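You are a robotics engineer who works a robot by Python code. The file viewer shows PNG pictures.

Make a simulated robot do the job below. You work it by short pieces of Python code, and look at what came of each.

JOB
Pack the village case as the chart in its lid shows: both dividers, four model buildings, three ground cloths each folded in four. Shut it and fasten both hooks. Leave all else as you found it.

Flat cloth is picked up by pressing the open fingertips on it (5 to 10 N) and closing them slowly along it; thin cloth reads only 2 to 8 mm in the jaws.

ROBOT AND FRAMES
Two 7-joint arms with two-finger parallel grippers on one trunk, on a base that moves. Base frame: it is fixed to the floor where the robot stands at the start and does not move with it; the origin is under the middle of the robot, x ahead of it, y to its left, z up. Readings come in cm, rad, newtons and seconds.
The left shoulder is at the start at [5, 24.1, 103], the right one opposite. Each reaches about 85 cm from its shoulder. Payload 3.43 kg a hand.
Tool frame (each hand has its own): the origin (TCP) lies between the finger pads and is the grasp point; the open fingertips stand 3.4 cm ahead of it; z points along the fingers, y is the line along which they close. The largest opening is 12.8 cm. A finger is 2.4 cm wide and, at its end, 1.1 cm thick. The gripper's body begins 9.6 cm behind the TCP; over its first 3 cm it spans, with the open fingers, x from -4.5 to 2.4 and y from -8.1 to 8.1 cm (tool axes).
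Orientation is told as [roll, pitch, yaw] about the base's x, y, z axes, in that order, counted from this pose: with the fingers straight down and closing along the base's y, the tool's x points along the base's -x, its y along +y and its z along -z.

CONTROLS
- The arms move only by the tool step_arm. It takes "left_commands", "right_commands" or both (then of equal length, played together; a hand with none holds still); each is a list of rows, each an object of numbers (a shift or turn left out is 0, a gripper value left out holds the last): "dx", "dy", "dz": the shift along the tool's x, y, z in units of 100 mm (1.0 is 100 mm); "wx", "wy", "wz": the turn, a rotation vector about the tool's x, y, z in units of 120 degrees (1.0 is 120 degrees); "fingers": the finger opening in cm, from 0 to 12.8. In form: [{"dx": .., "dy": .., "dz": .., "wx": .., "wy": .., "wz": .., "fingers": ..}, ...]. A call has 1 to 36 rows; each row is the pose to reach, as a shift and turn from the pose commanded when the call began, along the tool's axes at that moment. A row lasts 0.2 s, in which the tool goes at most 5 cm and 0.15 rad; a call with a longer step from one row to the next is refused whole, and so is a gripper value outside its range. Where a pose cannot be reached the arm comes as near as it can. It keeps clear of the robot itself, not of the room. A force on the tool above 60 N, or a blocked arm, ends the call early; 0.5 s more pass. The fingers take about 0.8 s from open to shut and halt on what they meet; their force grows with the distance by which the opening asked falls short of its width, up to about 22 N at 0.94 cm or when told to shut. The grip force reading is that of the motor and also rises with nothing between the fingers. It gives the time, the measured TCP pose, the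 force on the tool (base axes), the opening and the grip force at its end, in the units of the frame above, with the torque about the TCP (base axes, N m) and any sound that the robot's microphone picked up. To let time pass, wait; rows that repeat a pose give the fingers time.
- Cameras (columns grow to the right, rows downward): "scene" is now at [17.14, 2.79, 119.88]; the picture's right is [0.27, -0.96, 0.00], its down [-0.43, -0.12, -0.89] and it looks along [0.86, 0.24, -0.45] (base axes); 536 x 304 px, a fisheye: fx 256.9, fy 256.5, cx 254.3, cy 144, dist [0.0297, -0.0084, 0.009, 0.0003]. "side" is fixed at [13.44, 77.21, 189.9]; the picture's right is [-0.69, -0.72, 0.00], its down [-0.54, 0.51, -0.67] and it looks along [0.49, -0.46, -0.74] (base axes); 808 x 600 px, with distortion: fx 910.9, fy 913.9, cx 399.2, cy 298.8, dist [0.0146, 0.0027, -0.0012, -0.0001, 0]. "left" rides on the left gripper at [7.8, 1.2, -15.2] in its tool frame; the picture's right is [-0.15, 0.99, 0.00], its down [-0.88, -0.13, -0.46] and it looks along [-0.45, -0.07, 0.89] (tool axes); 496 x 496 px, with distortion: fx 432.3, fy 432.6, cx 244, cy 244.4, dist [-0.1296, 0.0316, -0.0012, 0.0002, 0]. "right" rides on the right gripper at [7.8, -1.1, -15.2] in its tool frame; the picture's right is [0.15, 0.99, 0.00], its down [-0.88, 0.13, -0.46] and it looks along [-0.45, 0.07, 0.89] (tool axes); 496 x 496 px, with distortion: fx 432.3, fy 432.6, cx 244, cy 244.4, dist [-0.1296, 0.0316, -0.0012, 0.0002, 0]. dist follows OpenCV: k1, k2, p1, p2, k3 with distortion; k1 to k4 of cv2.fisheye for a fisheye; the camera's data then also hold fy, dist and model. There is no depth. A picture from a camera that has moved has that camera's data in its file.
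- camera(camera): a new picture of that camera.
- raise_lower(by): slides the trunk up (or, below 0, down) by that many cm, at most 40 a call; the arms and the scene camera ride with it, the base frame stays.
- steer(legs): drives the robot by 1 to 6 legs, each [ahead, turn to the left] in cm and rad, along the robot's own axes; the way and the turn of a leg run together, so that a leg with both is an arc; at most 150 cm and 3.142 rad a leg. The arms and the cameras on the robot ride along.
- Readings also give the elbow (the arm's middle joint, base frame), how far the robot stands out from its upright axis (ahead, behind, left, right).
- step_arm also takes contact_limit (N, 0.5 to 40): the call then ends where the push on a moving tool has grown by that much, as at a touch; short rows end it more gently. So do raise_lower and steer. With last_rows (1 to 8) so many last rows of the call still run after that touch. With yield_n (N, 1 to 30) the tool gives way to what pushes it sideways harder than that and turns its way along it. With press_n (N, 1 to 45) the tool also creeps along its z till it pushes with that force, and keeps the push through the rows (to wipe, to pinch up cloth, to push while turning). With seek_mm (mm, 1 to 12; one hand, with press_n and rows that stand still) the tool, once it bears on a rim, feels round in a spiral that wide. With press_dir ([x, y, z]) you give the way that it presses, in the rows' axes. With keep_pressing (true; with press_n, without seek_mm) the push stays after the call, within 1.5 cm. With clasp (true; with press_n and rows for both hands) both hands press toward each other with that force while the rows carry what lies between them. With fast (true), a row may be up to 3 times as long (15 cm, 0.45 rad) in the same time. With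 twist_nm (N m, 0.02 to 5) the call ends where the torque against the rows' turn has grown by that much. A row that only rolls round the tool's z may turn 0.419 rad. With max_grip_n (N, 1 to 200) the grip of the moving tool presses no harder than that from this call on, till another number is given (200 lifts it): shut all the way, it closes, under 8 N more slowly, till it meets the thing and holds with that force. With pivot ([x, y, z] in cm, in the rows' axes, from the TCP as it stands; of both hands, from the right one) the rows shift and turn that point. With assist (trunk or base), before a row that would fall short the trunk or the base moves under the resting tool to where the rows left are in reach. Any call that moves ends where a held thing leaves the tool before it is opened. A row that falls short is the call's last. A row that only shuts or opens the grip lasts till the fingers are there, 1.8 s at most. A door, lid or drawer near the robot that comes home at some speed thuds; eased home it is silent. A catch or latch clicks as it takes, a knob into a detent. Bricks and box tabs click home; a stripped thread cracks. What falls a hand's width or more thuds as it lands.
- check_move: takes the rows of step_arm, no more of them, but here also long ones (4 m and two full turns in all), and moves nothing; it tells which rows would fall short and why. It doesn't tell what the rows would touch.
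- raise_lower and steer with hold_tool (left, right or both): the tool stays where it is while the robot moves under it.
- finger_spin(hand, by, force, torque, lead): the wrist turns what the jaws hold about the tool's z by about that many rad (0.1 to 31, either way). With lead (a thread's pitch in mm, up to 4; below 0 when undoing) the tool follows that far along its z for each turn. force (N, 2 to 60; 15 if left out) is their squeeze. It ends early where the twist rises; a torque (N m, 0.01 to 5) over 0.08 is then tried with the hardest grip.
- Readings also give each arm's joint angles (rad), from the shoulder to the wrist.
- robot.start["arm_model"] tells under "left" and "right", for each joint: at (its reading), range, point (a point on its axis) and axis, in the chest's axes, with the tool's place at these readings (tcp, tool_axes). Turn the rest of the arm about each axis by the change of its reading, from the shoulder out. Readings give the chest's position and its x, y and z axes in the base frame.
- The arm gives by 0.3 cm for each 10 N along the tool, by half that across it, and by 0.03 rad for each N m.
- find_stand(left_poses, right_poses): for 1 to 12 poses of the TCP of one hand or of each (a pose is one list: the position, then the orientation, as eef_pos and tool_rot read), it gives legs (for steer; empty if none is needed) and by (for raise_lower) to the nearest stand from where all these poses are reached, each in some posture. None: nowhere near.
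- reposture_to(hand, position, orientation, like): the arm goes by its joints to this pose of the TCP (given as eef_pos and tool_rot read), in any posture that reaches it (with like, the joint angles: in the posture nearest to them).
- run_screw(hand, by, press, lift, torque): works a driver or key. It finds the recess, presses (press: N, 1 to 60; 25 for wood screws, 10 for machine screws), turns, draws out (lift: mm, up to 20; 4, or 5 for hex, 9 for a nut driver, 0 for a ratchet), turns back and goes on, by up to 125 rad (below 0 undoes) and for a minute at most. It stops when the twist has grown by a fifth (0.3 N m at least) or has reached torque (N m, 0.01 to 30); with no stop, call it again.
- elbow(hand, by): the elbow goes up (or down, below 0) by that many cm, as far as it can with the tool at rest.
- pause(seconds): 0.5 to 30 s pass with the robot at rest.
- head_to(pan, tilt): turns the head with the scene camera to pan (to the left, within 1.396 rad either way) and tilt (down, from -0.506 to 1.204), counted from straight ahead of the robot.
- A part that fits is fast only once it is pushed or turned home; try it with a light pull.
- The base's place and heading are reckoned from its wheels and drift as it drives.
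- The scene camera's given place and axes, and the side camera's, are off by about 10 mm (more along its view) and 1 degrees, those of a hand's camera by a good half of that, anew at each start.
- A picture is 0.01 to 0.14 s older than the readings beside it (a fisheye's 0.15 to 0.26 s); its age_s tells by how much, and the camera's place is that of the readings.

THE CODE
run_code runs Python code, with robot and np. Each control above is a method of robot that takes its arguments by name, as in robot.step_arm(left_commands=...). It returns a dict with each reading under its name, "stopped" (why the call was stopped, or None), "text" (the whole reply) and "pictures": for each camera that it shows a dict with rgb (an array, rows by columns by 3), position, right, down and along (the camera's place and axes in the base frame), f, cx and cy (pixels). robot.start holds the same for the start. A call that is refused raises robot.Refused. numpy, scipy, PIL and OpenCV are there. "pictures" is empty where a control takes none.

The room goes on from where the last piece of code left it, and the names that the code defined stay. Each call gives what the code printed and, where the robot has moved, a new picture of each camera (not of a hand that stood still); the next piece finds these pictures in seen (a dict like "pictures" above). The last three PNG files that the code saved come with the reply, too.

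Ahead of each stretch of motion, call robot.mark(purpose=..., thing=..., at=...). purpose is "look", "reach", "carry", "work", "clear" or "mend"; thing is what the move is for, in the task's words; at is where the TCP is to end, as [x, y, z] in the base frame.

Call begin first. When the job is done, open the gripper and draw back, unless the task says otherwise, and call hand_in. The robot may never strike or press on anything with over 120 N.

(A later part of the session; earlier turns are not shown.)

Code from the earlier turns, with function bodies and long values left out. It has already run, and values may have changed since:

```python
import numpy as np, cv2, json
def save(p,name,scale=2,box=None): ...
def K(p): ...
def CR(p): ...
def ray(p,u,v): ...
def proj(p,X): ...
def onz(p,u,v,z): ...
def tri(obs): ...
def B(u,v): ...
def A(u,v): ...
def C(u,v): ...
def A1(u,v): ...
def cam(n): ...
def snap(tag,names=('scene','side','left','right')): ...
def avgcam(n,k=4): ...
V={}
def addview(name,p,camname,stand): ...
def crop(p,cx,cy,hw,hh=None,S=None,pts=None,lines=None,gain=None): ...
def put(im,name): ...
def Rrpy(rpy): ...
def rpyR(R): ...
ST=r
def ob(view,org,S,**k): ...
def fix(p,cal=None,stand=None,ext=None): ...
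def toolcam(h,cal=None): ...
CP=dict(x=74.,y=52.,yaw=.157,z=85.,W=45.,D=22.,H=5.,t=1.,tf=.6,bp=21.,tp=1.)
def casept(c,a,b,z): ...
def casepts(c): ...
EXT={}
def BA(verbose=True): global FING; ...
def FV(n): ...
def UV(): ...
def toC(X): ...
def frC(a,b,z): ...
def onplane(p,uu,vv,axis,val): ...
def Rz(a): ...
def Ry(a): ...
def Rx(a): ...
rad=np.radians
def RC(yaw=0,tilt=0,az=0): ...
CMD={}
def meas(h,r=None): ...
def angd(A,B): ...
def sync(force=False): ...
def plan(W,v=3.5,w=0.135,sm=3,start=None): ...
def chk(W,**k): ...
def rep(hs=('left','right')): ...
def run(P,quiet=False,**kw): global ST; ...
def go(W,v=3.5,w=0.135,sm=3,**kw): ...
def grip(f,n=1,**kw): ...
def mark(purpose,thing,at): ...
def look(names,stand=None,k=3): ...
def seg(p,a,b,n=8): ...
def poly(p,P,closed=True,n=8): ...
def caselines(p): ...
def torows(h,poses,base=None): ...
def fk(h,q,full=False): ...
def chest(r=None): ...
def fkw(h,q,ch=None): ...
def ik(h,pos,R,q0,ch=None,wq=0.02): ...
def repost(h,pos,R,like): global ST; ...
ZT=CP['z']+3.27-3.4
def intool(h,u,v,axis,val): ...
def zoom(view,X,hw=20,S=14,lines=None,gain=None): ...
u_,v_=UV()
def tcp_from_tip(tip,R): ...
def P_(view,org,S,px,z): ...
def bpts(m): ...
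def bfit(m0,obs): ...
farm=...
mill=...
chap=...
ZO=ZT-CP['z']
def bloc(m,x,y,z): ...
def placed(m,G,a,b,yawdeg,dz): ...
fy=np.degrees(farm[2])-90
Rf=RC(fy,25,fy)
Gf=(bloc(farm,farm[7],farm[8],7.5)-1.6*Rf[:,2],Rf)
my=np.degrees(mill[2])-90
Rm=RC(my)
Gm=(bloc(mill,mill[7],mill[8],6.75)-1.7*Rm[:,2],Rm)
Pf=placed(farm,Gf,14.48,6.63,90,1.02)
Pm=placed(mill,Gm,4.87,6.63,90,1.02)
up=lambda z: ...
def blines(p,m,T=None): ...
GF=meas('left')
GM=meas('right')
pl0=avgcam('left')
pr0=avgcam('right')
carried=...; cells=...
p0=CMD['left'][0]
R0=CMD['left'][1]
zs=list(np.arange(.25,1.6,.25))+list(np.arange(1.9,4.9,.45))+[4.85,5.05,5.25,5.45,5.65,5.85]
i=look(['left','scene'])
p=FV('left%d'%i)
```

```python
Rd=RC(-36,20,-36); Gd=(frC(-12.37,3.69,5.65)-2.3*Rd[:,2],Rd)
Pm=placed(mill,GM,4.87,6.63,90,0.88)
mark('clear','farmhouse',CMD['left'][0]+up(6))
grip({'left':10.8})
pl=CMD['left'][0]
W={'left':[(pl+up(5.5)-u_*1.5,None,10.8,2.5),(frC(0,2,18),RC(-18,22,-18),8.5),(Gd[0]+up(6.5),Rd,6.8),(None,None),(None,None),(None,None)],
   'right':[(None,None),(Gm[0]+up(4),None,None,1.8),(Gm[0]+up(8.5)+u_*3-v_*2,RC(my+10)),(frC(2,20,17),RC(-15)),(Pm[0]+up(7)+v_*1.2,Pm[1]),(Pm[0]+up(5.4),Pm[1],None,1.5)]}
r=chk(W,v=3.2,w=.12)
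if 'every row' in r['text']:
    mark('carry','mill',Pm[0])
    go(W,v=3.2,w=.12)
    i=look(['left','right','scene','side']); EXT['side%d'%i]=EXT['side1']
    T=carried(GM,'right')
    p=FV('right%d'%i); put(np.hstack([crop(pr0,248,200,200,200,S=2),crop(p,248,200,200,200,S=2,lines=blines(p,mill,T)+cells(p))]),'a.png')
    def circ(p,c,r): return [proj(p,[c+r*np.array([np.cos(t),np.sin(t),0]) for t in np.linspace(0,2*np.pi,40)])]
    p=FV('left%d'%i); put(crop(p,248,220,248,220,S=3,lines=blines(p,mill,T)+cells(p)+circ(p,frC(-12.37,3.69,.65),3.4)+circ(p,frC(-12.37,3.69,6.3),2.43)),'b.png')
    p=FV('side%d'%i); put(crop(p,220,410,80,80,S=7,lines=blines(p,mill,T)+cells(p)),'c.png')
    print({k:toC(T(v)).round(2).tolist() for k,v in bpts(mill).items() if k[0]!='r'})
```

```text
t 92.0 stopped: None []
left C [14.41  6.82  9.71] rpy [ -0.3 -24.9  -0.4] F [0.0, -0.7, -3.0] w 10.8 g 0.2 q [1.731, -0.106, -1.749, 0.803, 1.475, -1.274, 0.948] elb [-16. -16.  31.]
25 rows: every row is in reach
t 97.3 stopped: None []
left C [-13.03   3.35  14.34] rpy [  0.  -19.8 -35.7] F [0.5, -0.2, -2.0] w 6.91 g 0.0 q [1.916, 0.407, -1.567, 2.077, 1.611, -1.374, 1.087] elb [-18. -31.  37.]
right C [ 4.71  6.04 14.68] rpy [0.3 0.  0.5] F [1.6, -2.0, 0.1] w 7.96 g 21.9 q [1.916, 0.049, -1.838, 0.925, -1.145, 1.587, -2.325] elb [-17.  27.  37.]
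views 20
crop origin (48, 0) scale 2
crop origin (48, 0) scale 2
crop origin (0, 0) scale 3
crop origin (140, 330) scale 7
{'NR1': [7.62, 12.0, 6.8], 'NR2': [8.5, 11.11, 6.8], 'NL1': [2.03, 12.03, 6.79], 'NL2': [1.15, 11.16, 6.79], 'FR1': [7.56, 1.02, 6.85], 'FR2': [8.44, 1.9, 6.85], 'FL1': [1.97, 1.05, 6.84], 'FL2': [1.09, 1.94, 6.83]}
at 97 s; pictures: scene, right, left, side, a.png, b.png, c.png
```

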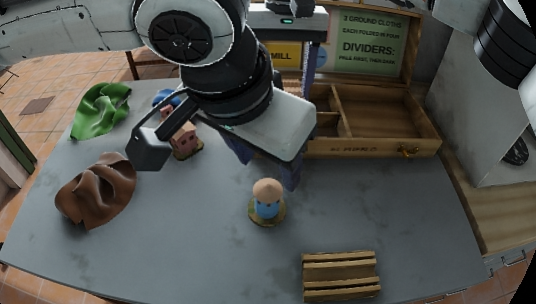

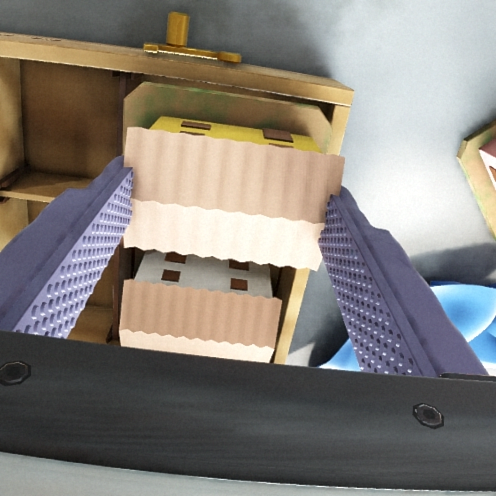

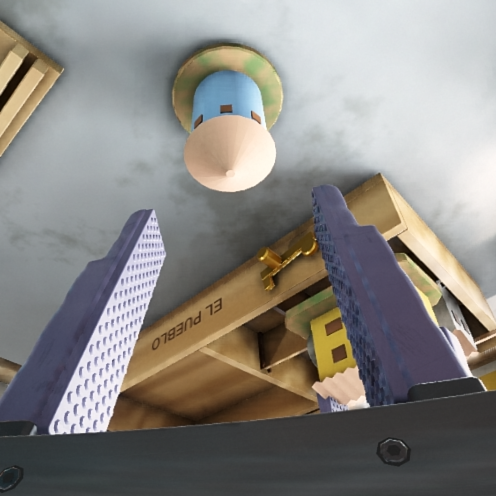

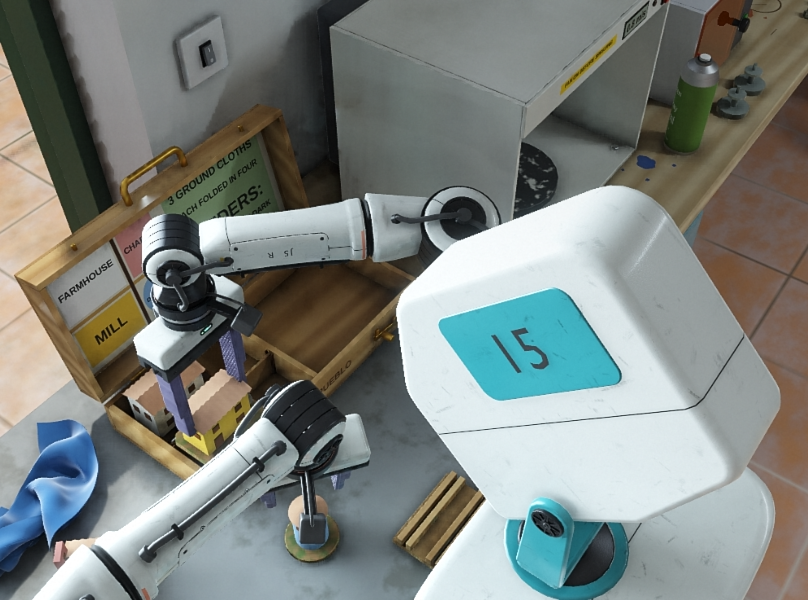

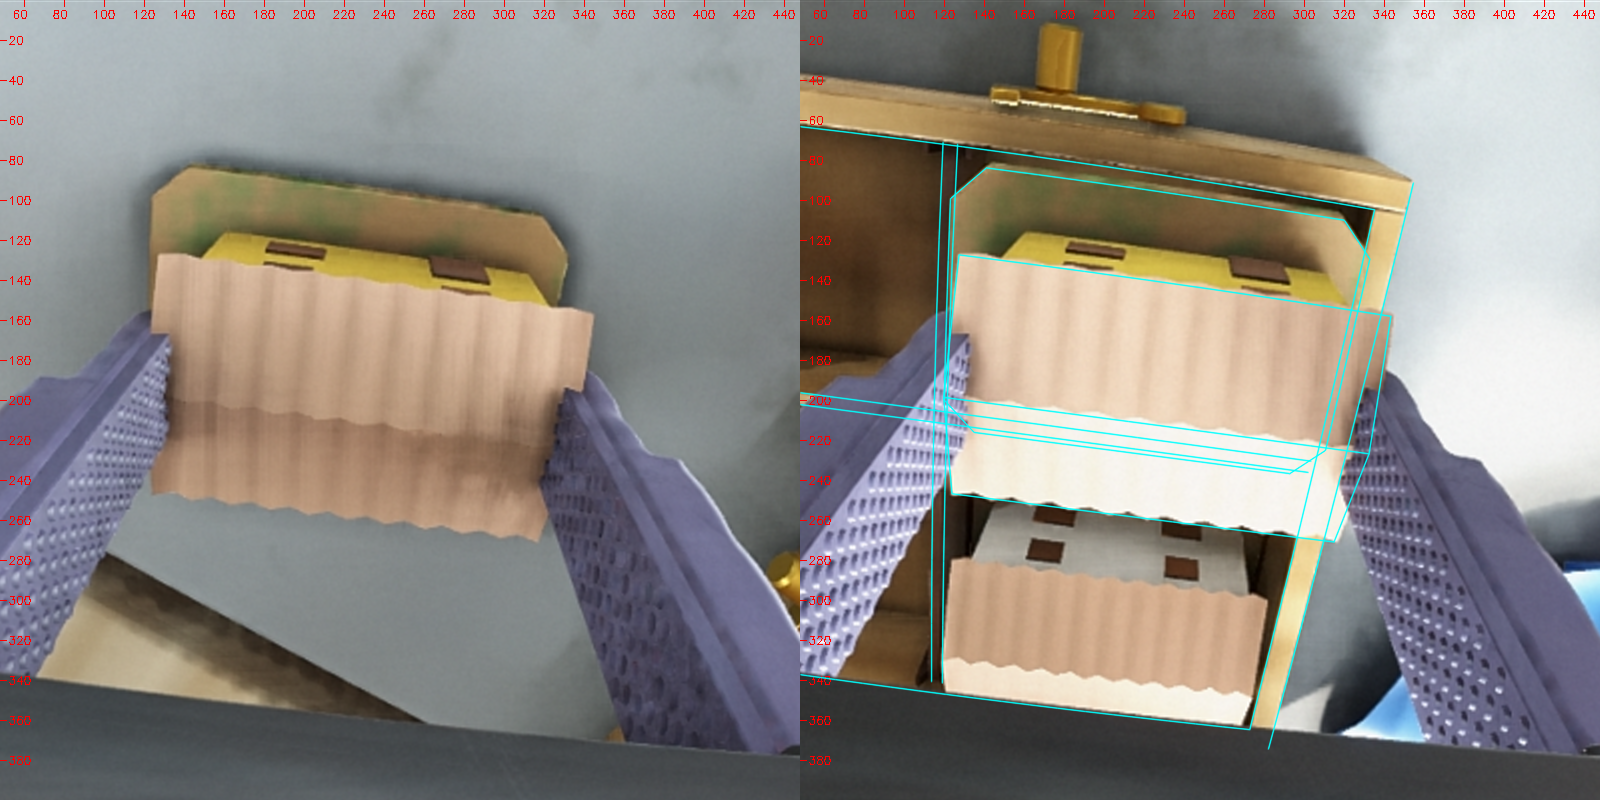

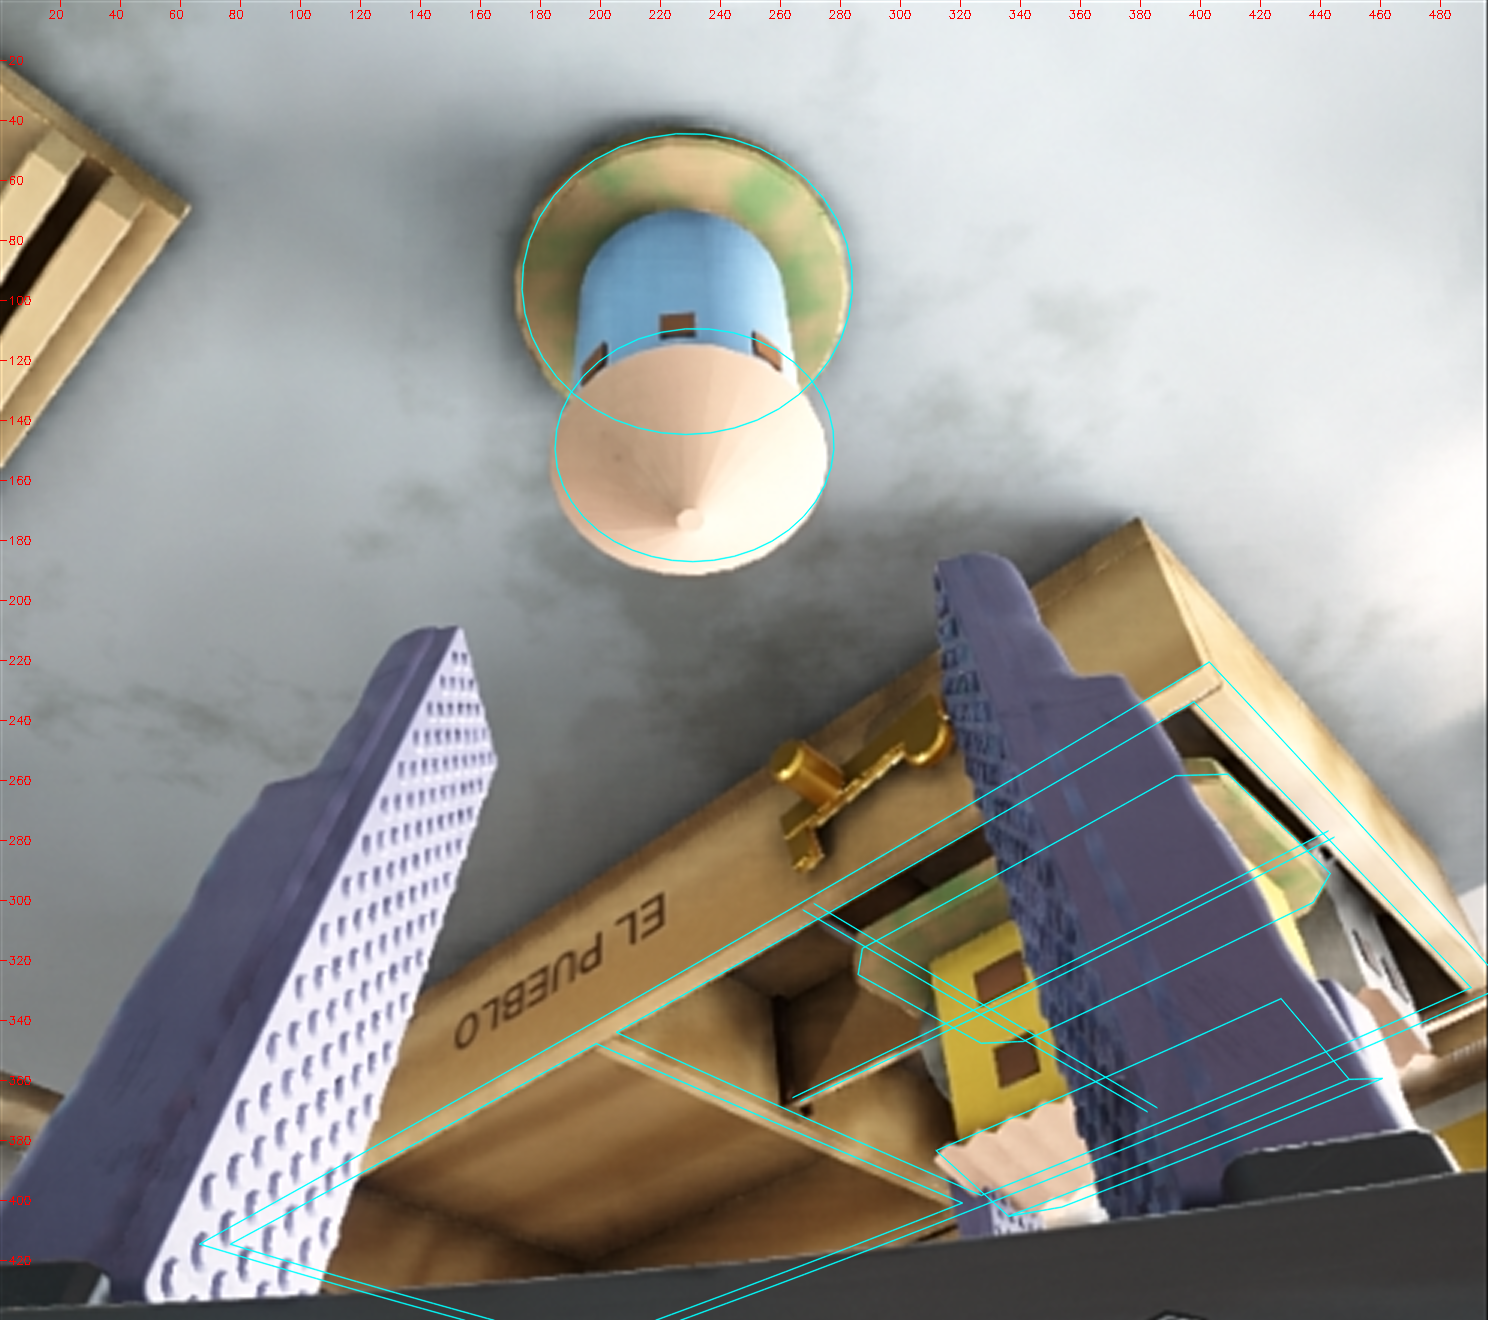

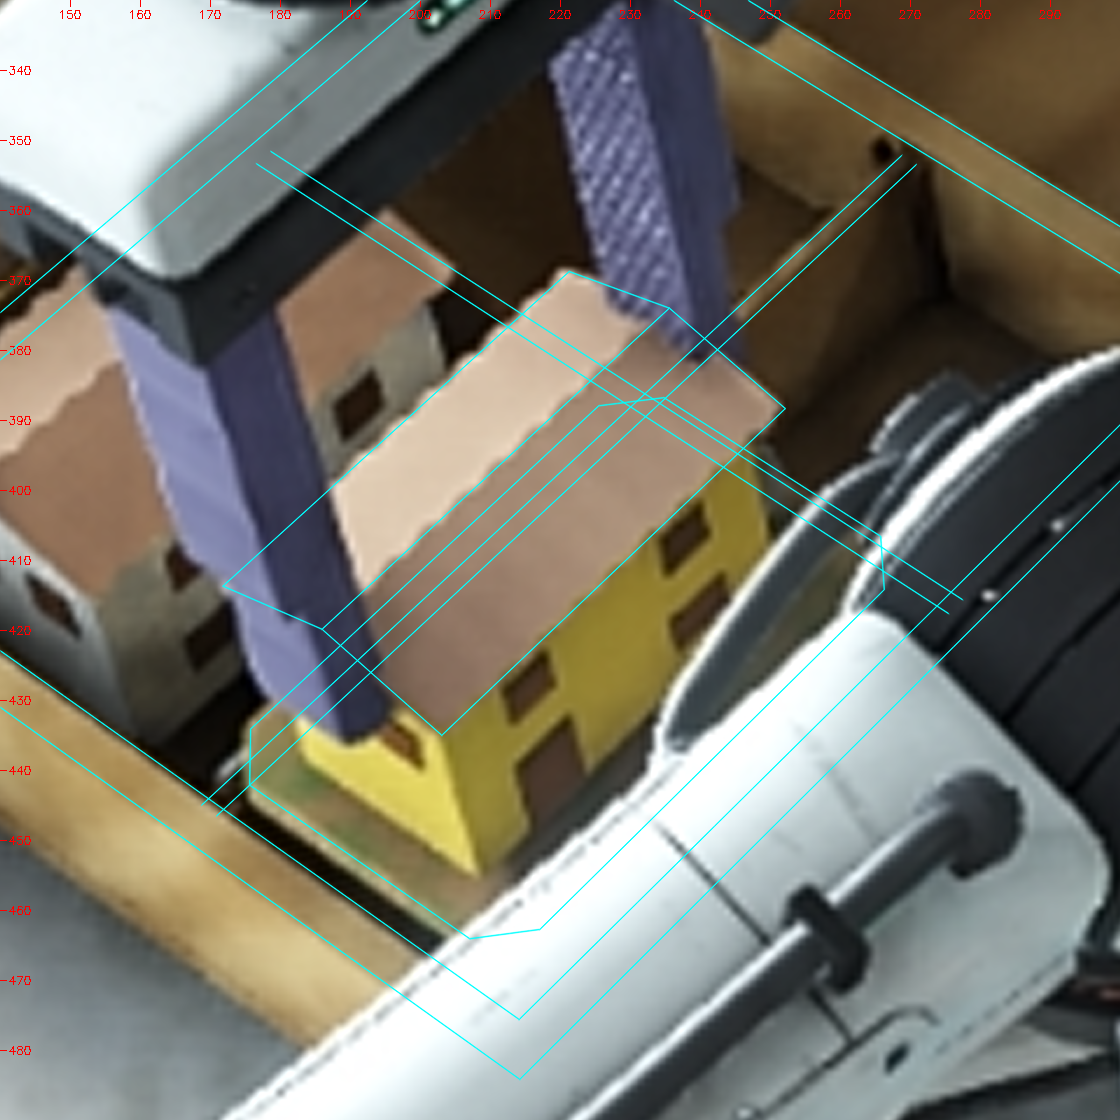

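```python
p0=CMD['right'][0]; R0=CMD['right'][1]
mark('carry','mill',Pm[0])
zs=list(np.arange(.25,1.6,.25))+list(np.arange(1.9,4.9,.45))+[4.85,5.05,5.25,5.45,5.65,5.85]
run({'right':[(p0+(u_*.07+v_*.1)*min(1,z/.5)-[0,0,z],R0,None) for z in zs]},contact_limit=6)
zz=toC(meas('right')[0])[2]; print(zz-toC(GM[0])[2])
if zz-toC(GM[0])[2]<1.15:
    mark('clear','mill',CMD['right'][0]+up(6))
    grip({'right':10.0})
    pr=CMD['right'][0]
    mark('reach','dovecote',Gd[0])
    Gd=(Gd[0]+Rd[:,1]*-.05+u_*.08,Rd)
    go({'right':[(pr+up(6),None,10,2.5),(frC(2,24,20),RC(10)),(frC(-3,36,20),RC(20,12,20),7)],'left':[(Gd[0],Rd,6.6,2),(None,None),(None,None)]})
    grip({'left':0})
    GD=meas('left')
    i=look(['left','right','scene','side']); EXT['side%d'%i]=EXT['side1']
```

```text
t 101.8 stopped: stopped in row 19 (right hand): the force on the tool changed by as much as was asked; the commanded pose now lies on the row's line, as far along as the tool got []
right C [4.86 6.11 9.32] rpy [0.  0.1 0.4] F [0.6, 0.2, 1.5] w 7.96 g 21.9 q [1.834, 0.065, -1.868, 0.977, -1.196, 1.497, -2.297] elb [-16.  27.  34.]
0.9000000000000057
t 102.5 stopped: None []
right C [4.87 6.11 9.32] rpy [0.  0.1 0.4] F [0.4, 0.3, 0.8] w 9.97 g 0.0 q [1.834, 0.065, -1.868, 0.979, -1.196, 1.497, -2.297] elb [-16.  27.  34.]
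t 106.2 stopped: None []
right C [-3.06 36.   19.92] rpy [  0.2 -11.9  19.8] F [-0.5, 0.5, -0.6] w 6.91 g 0.0 q [2.131, 1.063, -1.791, 1.698, -1.323, 1.606, -2.864] elb [-32.  53.  36.]
left C [-13.     3.36   7.86] rpy [  0.  -19.8 -35.6] F [0.6, -0.6, -1.0] w 6.59 g 0.1 q [1.799, 0.398, -1.676, 2.124, 1.426, -1.299, 1.154] elb [-17. -31.  33.]
t 107.4 stopped: None []
left C [-13.     3.37   7.88] rpy [  0.  -19.8 -35.7] F [0.7, -0.6, -1.1] w 4.64 g 22.0 q [1.799, 0.398, -1.676, 2.124, 1.426, -1.299, 1.155] elb [-17. -31.  33.]
views 21
at 107 s; pictures: scene, right, left, side
```

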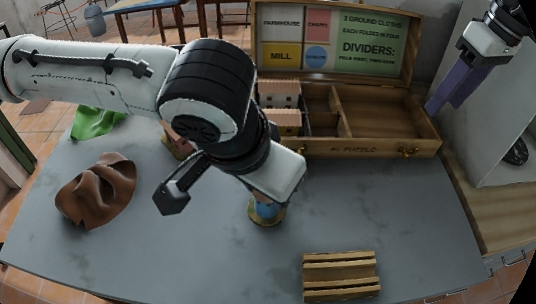

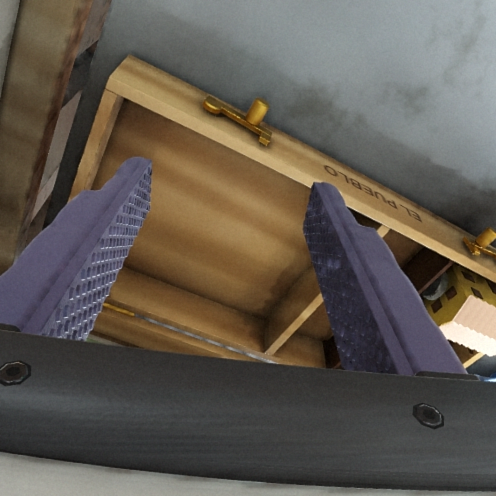

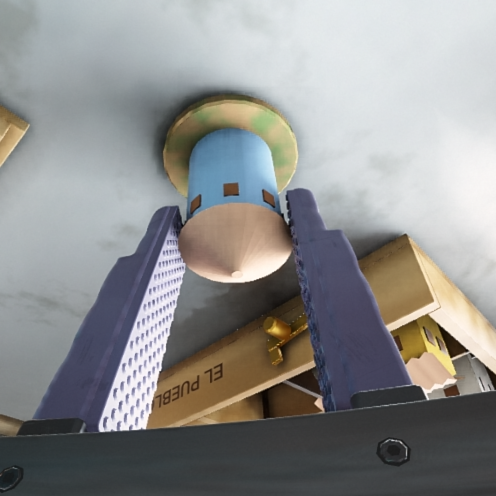

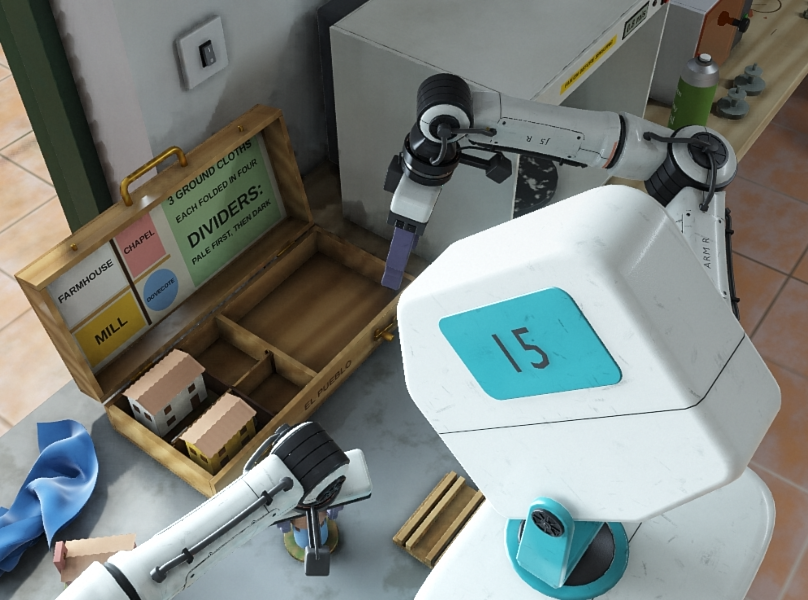

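```python
pl0=avgcam('left')
sh=frC(4.87,16.52,0.88)-frC(-12.33,3.74,0)
Pd=(CMD['left'][0]+sh,Rd); g=CMD['left'][0]
W={'left':[(g+up(4),None,None,1.8),(g+up(8)+u_*3+v_*6,None),(Pd[0]+up(7.3)-u_*4,None),(Pd[0]+up(5.4),None,None,1.5)]}
r=chk({'left':W['left']+[Pd]})
if 'every row' in r['text']:
    mark('carry','dovecote',Pd[0])
    go(W,v=3)
    i=look(['left','right','scene','side']); EXT['side%d'%i]=EXT['side1']
    T=carried(GD,'left'); c=T(frC(-12.33,3.74,.62)); print(toC(c))
    p=FV('left%d'%i); put(np.hstack([crop(pl0,248,200,160,160,S=2.5),crop(p,248,200,160,160,S=2.5,lines=circ(p,c,3.4)+cells(p))]) if False else np.hstack([crop(pl0,248,200,140,140,S=3),crop(p,248,200,140,140,S=3,lines=circ(p,c,3.4)+cells(p))]),'a.png')
    p=FV('side%d'%i); put(crop(p,265,375,60,60,S=8,lines=circ(p,c,3.4)+cells(p)),'b.png')
```

```text
15 rows: every row is in reach
t 110.7 stopped: None []
left C [ 4.28 16.03 14.05] rpy [  0.1 -19.6 -35.6] F [-0.1, -0.9, -2.0] w 4.64 g 22.7 q [1.792, -0.126, -1.592, 1.007, 1.607, -1.353, 0.539] elb [-16. -15.  34.]
views 22
[ 4.94096653 16.37288709  6.78719918]
crop origin (108, 60) scale 3
crop origin (108, 60) scale 3
crop origin (205, 315) scale 8
at 111 s; pictures: scene, left, side, a.png, b.png
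```

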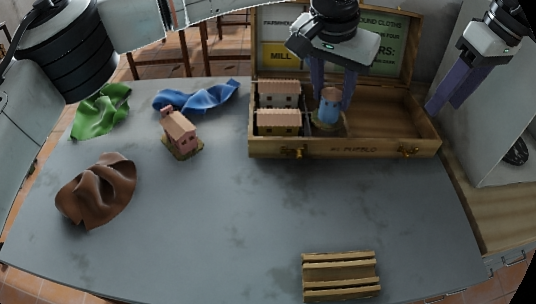

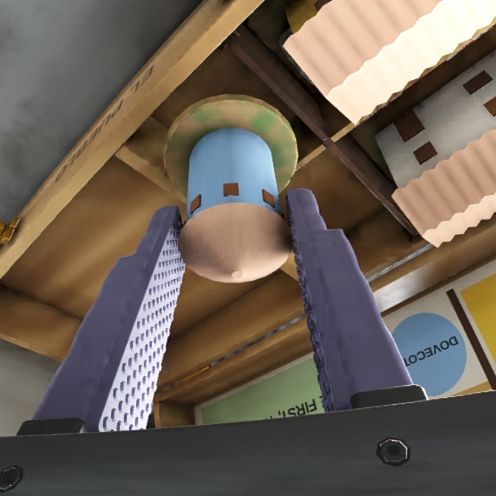

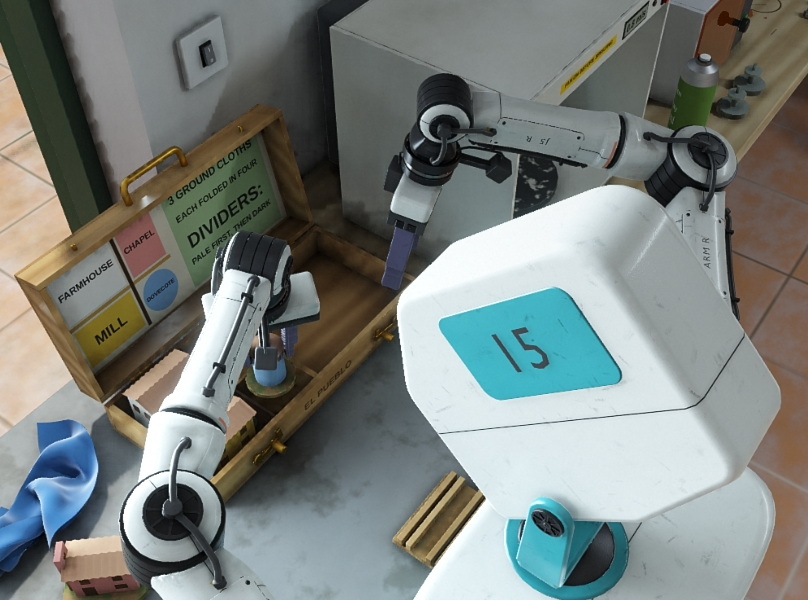

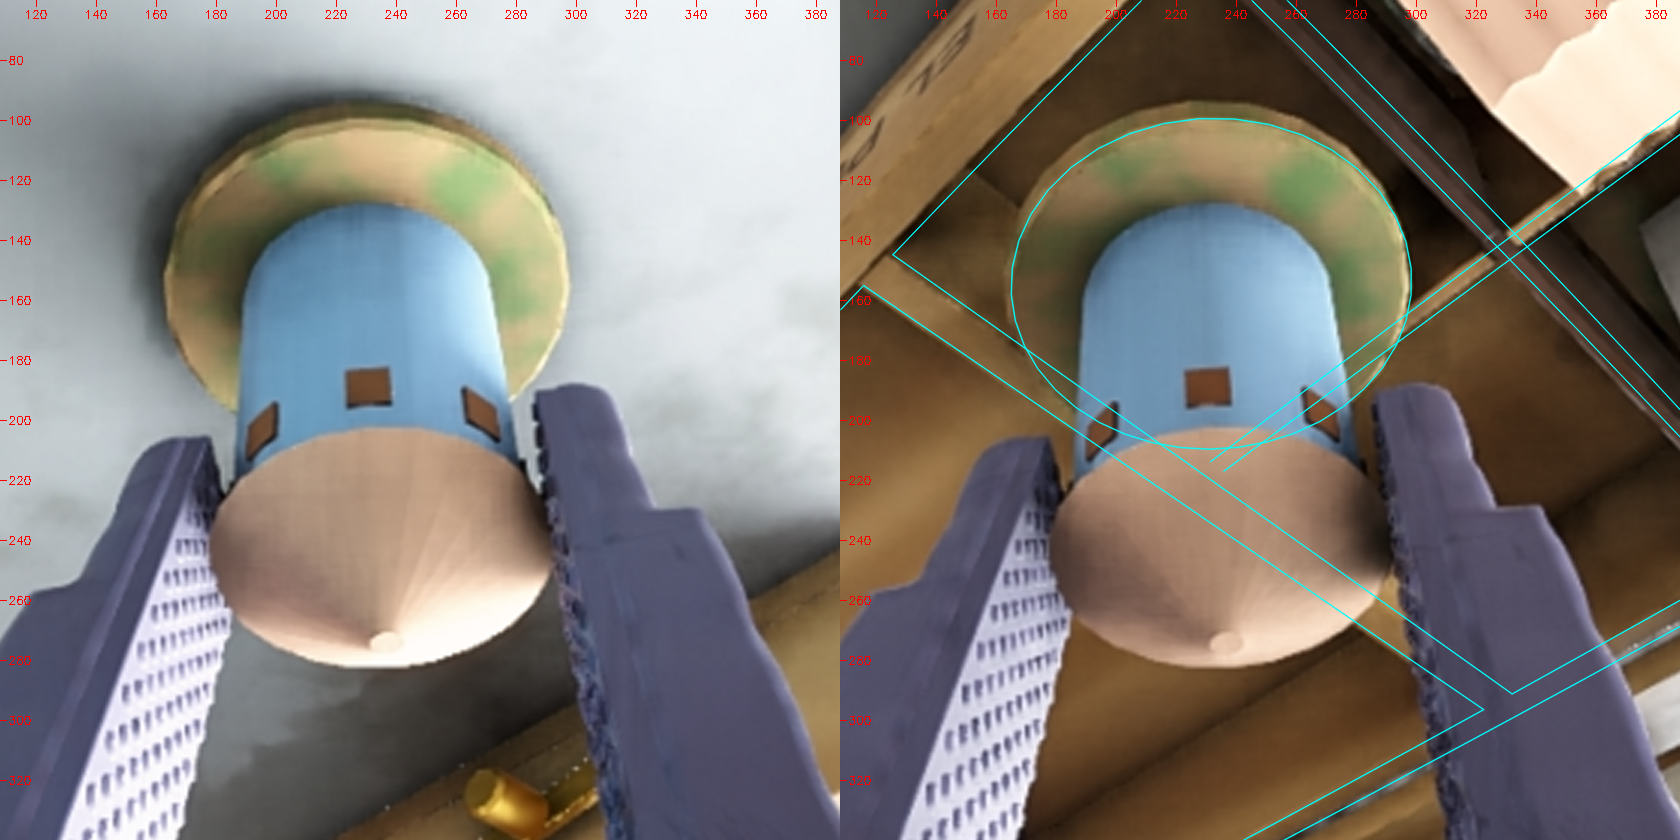

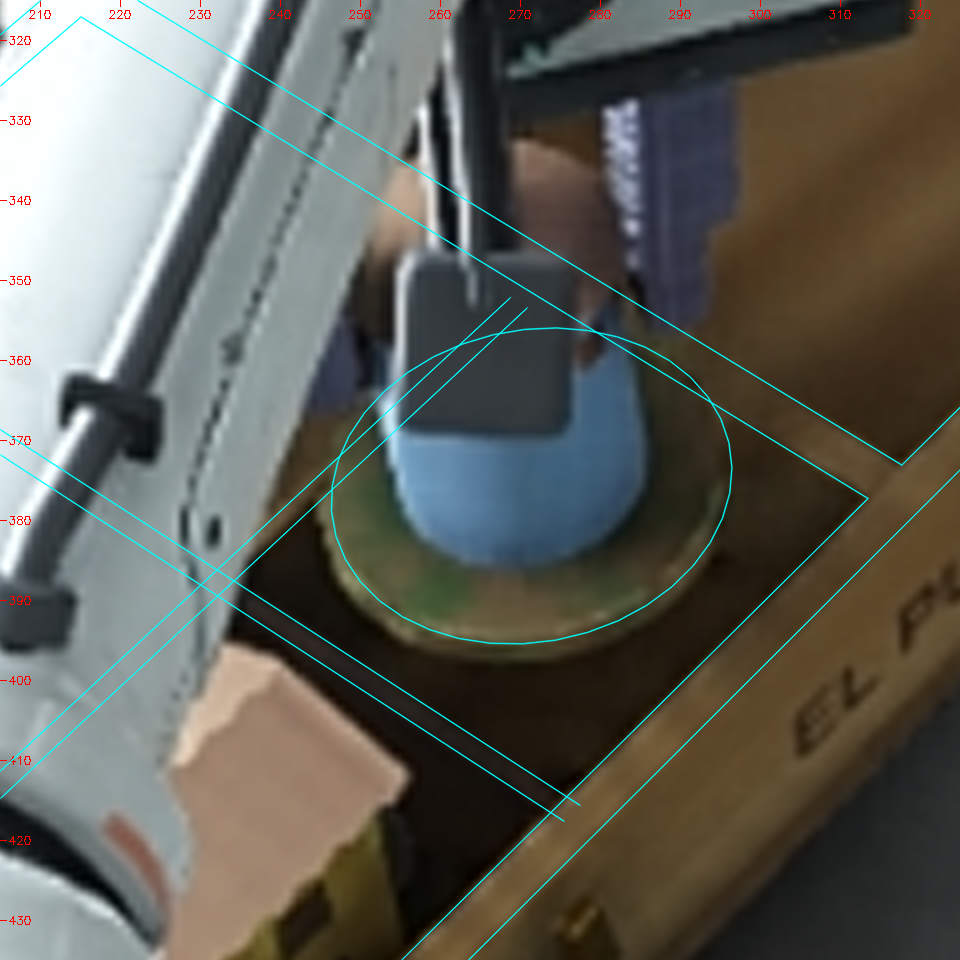

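```python
p0=CMD['left'][0]; R0=CMD['left'][1]
mark('carry','dovecote',Pd[0])
zs=list(np.arange(.25,1.6,.25))+list(np.arange(1.9,4.9,.45))+[4.85,5.05,5.25,5.45,5.65,5.85]
run({'left':[(p0+(-u_*.2+v_*.1)*min(1,z/.5)-[0,0,z],R0,None) for z in zs]},contact_limit=6)
zz=toC(meas('left')[0])[2]-toC(GD[0])[2]; print(zz)
cy=np.degrees(chap[2]); Rc=RC(cy,12,cy); Gc=(bloc(chap,-.1,0,4.8)-3.4*Rc[:,2],Rc); Pc=placed(chap,Gc,14.48,16.52,0,.88)
if zz<1.15:
    mark('clear','dovecote',CMD['left'][0]+up(6))
    grip({'left':5.6})
    pl=CMD['left'][0]
    W={'left':[(pl+up(6.5),None,5.8,2.5),(frC(-5,-5,20),RC(-20,10,-30)),(frC(-12,-30,22),RC(0)),(frC(-12,-34,22),RC(0)),(None,None)],
       'right':[(None,None),(None,None),(frC(-4,15,19),RC(30,12,30)),(frC(1,-8,17),RC(40,12,40)),(Gc[0]+up(6),Rc,7)]}
    r=chk({'left':W['left']+[(None,None)]*4,'right':W['right']+[Gc,(Gc[0]+up(11),Rc),(Pc[0]+up(10),Pc[1]),Pc]},v=4)
    if 'every row' in r['text']:
        mark('reach','chapel',Gc[0])
        go(W,v=4)
        i=look(['left','right','scene','side']); EXT['side%d'%i]=EXT['side1']
        p=FV('right%d'%i); put(crop(p,248,200,200,200,S=3,lines=blines(p,chap)),'a.png')
```

```text
t 115.2 stopped: stopped in row 19 (left hand): the force on the tool changed by as much as was asked; the commanded pose now lies on the row's line, as far along as the tool got []
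left C [ 4.09 16.17  8.7 ] rpy [  0.1 -19.7 -35.6] F [1.5, -0.8, -1.4] w 4.64 g 21.8 q [1.717, -0.113, -1.658, 1.061, 1.56, -1.262, 0.586] elb [-16. -15.  31.]
0.8199999999999932
t 116.1 stopped: None []
left C [ 4.07 16.17  8.64] rpy [  0.1 -19.7 -35.6] F [0.7, -1.3, -2.8] w 5.65 g 0.1 q [1.716, -0.113, -1.66, 1.063, 1.559, -1.262, 0.588] elb [-16. -15.  31.]
40 rows: right hand would fall short: row 22, 23, 24, 25, 26, 27 (row 22: the arm would meet the robot's body; short by 3.7 cm and 0.035 rad; another posture of the arm reaches the last pose; with assist the robot looks for a place from which the rows are in reach)
at 116 s; pictures: scene, left, side
```

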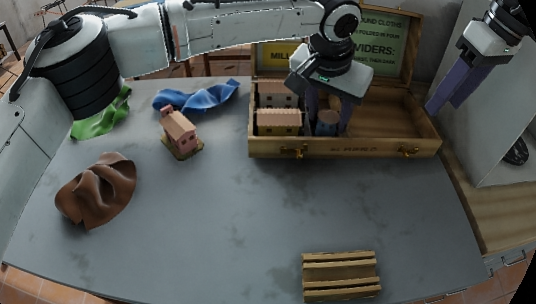

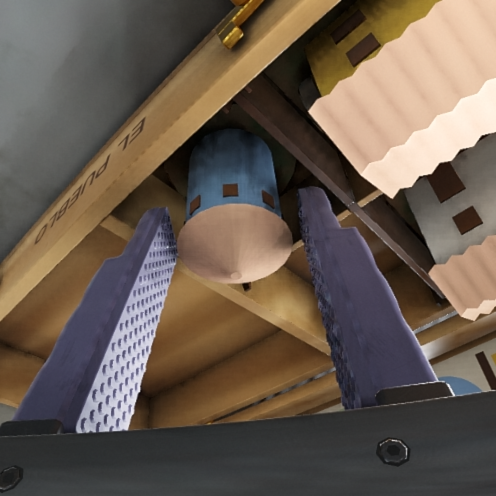

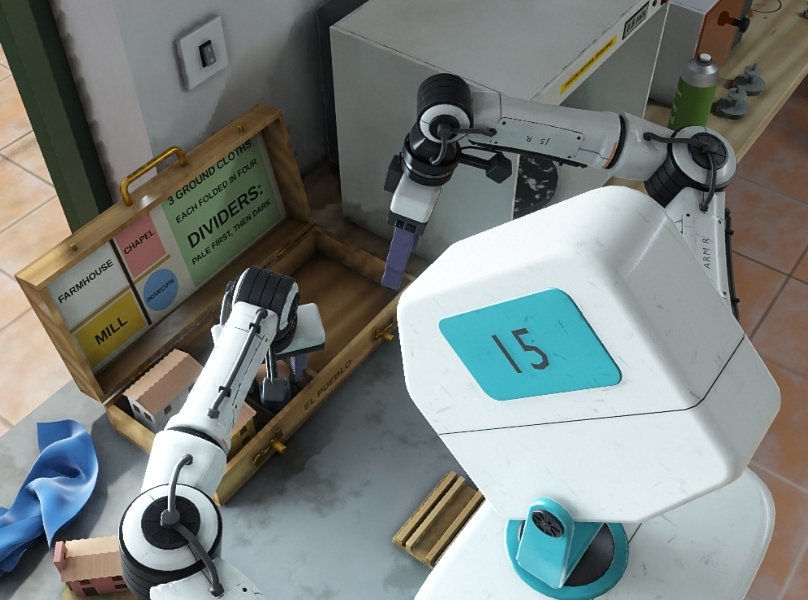

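```python
def chapG(t):
    Rc=RC(cy,t,cy); return (bloc(chap,-.1,0,4.5+1.2*np.sin(rad(t)))-3.4*Rc[:,2],Rc)
for t in (18,24,30):
    Gc=chapG(t); Rc=Gc[1]; Pc=placed(chap,Gc,14.48,16.52,0,.88); print('right',t,end=' ')
    chk({'left':[(pl+up(6.5),None,5.8,2.5),(frC(-5,-5,20),RC(-20,10,-30)),(frC(-12,-30,22),RC(0)),(frC(-12,-34,22),RC(0))]+[(None,None)]*5,
       'right':[(None,None),(None,None),(frC(-4,15,19),RC(30,t,30)),(frC(1,-8,17),RC(40,t,40)),(Gc[0]+up(6),Rc,7),Gc,(Gc[0]+up(11),Rc),(Pc[0]+up(10),Pc[1]),Pc]},v=4)
for t in (30,36,42):
    Gc=chapG(t); Rc=Gc[1]; Pc=placed(chap,Gc,14.48,16.52,0,.88); print('left',t,end=' ')
    chk({'left':[(pl+up(8),None,5.8,2.5),(Gc[0]+up(8),Rc,7),Gc,(Gc[0]+up(11),Rc),(Pc[0]+up(10),Pc[1]),Pc]},v=4)
```

```text
right 18 40 rows: right hand would fall short: row 23, 24, 25 (row 23: the arm would meet the robot's body; short by 0.9 cm and 0.0 rad; another posture of the arm reaches the last pose; with assist the robot looks for a place from which the rows are in reach)
right 24 40 rows: every row is in reach
right 30 40 rows: every row is in reach
left 30 31 rows: left hand would fall short: row 27, 28, 29, 30, 31 (row 27: the arm would meet the robot's body; short by 1.5 cm and 0.035 rad; no clear posture reaches the last pose from here; it does with the base 10.0 cm ahead and 0.0 to the left; it does with the tool turned by [-0.227, -0.035, -0.14] rad about the base axes; with assist the robot looks for a place from which the rows are in reach)
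left 36 31 rows: left hand would fall short: row 28, 29, 30, 31 (row 28: the arm would meet the robot's body; short by 1.9 cm and 0.035 rad; no clear posture reaches the last pose from here; it does with the base 10.0 cm ahead and 0.0 to the left; it does with the tool turned by [-0.209, -0.035, -0.157] rad about the base axes; with assist the robot looks for a place from which the rows are in reach)
left 42 32 rows: every row is in reach
at 116 s; pictures: scene, side
```

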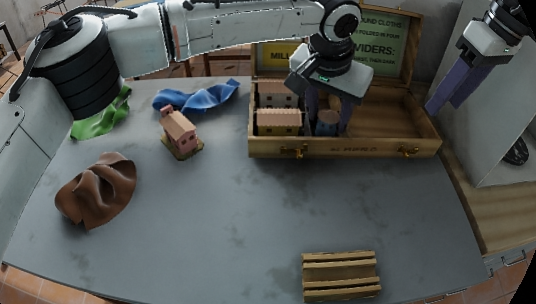

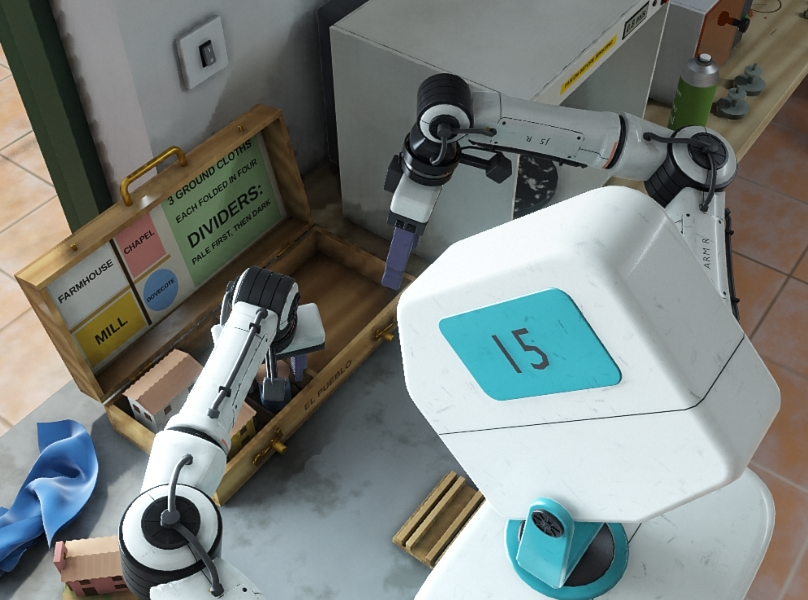

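```python
t=24; Rc=RC(cy,t,cy); Gc=(bloc(chap,.15,0,4.2+1.2*np.sin(rad(t)))-3.4*Rc[:,2],Rc)
W={'left':[(pl+up(6.5),None,5.8,2.5),(frC(-5,-5,20),RC(-20,10,-30)),(frC(-12,-30,20),RC(0),10),(frC(-14,-35,18),RC(0),12.8),(None,None)],
   'right':[(None,None),(None,None),(frC(-4,15,19),RC(30,t,30)),(frC(0,-9,16),RC(42,t,42)),(Gc[0]+up(6),Rc,7)]}
mark('reach','chapel',Gc[0])
go(W,v=4)
i=look(['left','right','scene','side']); EXT['side%d'%i]=EXT['side1']
p=FV('right%d'%i); put(crop(p,248,200,200,200,S=3,lines=blines(p,chap)),'a.png')
save(V['left%d'%i],'b.png',2.5)
```

```text
t 121.7 stopped: None []
left C [-13.93 -35.09  17.87] rpy [ 0.  -0.1 -0.3] F [0.1, -1.0, -1.1] w 12.64 g 0.1 q [1.988, 1.333, -1.555, 1.939, 1.824, -1.922, 0.654] elb [-37. -51.  31.]
right C [  3.17 -14.58  13.76] rpy [  0.2 -23.8  43.9] F [-0.9, 0.0, -0.2] w 6.91 g 0.1 q [1.841, -0.216, -1.695, 0.965, -1.414, 1.192, -2.723] elb [-17.  19.  35.]
views 23
crop origin (48, 0) scale 3
at 122 s; pictures: scene, right, left, side, a.png, b.png
```

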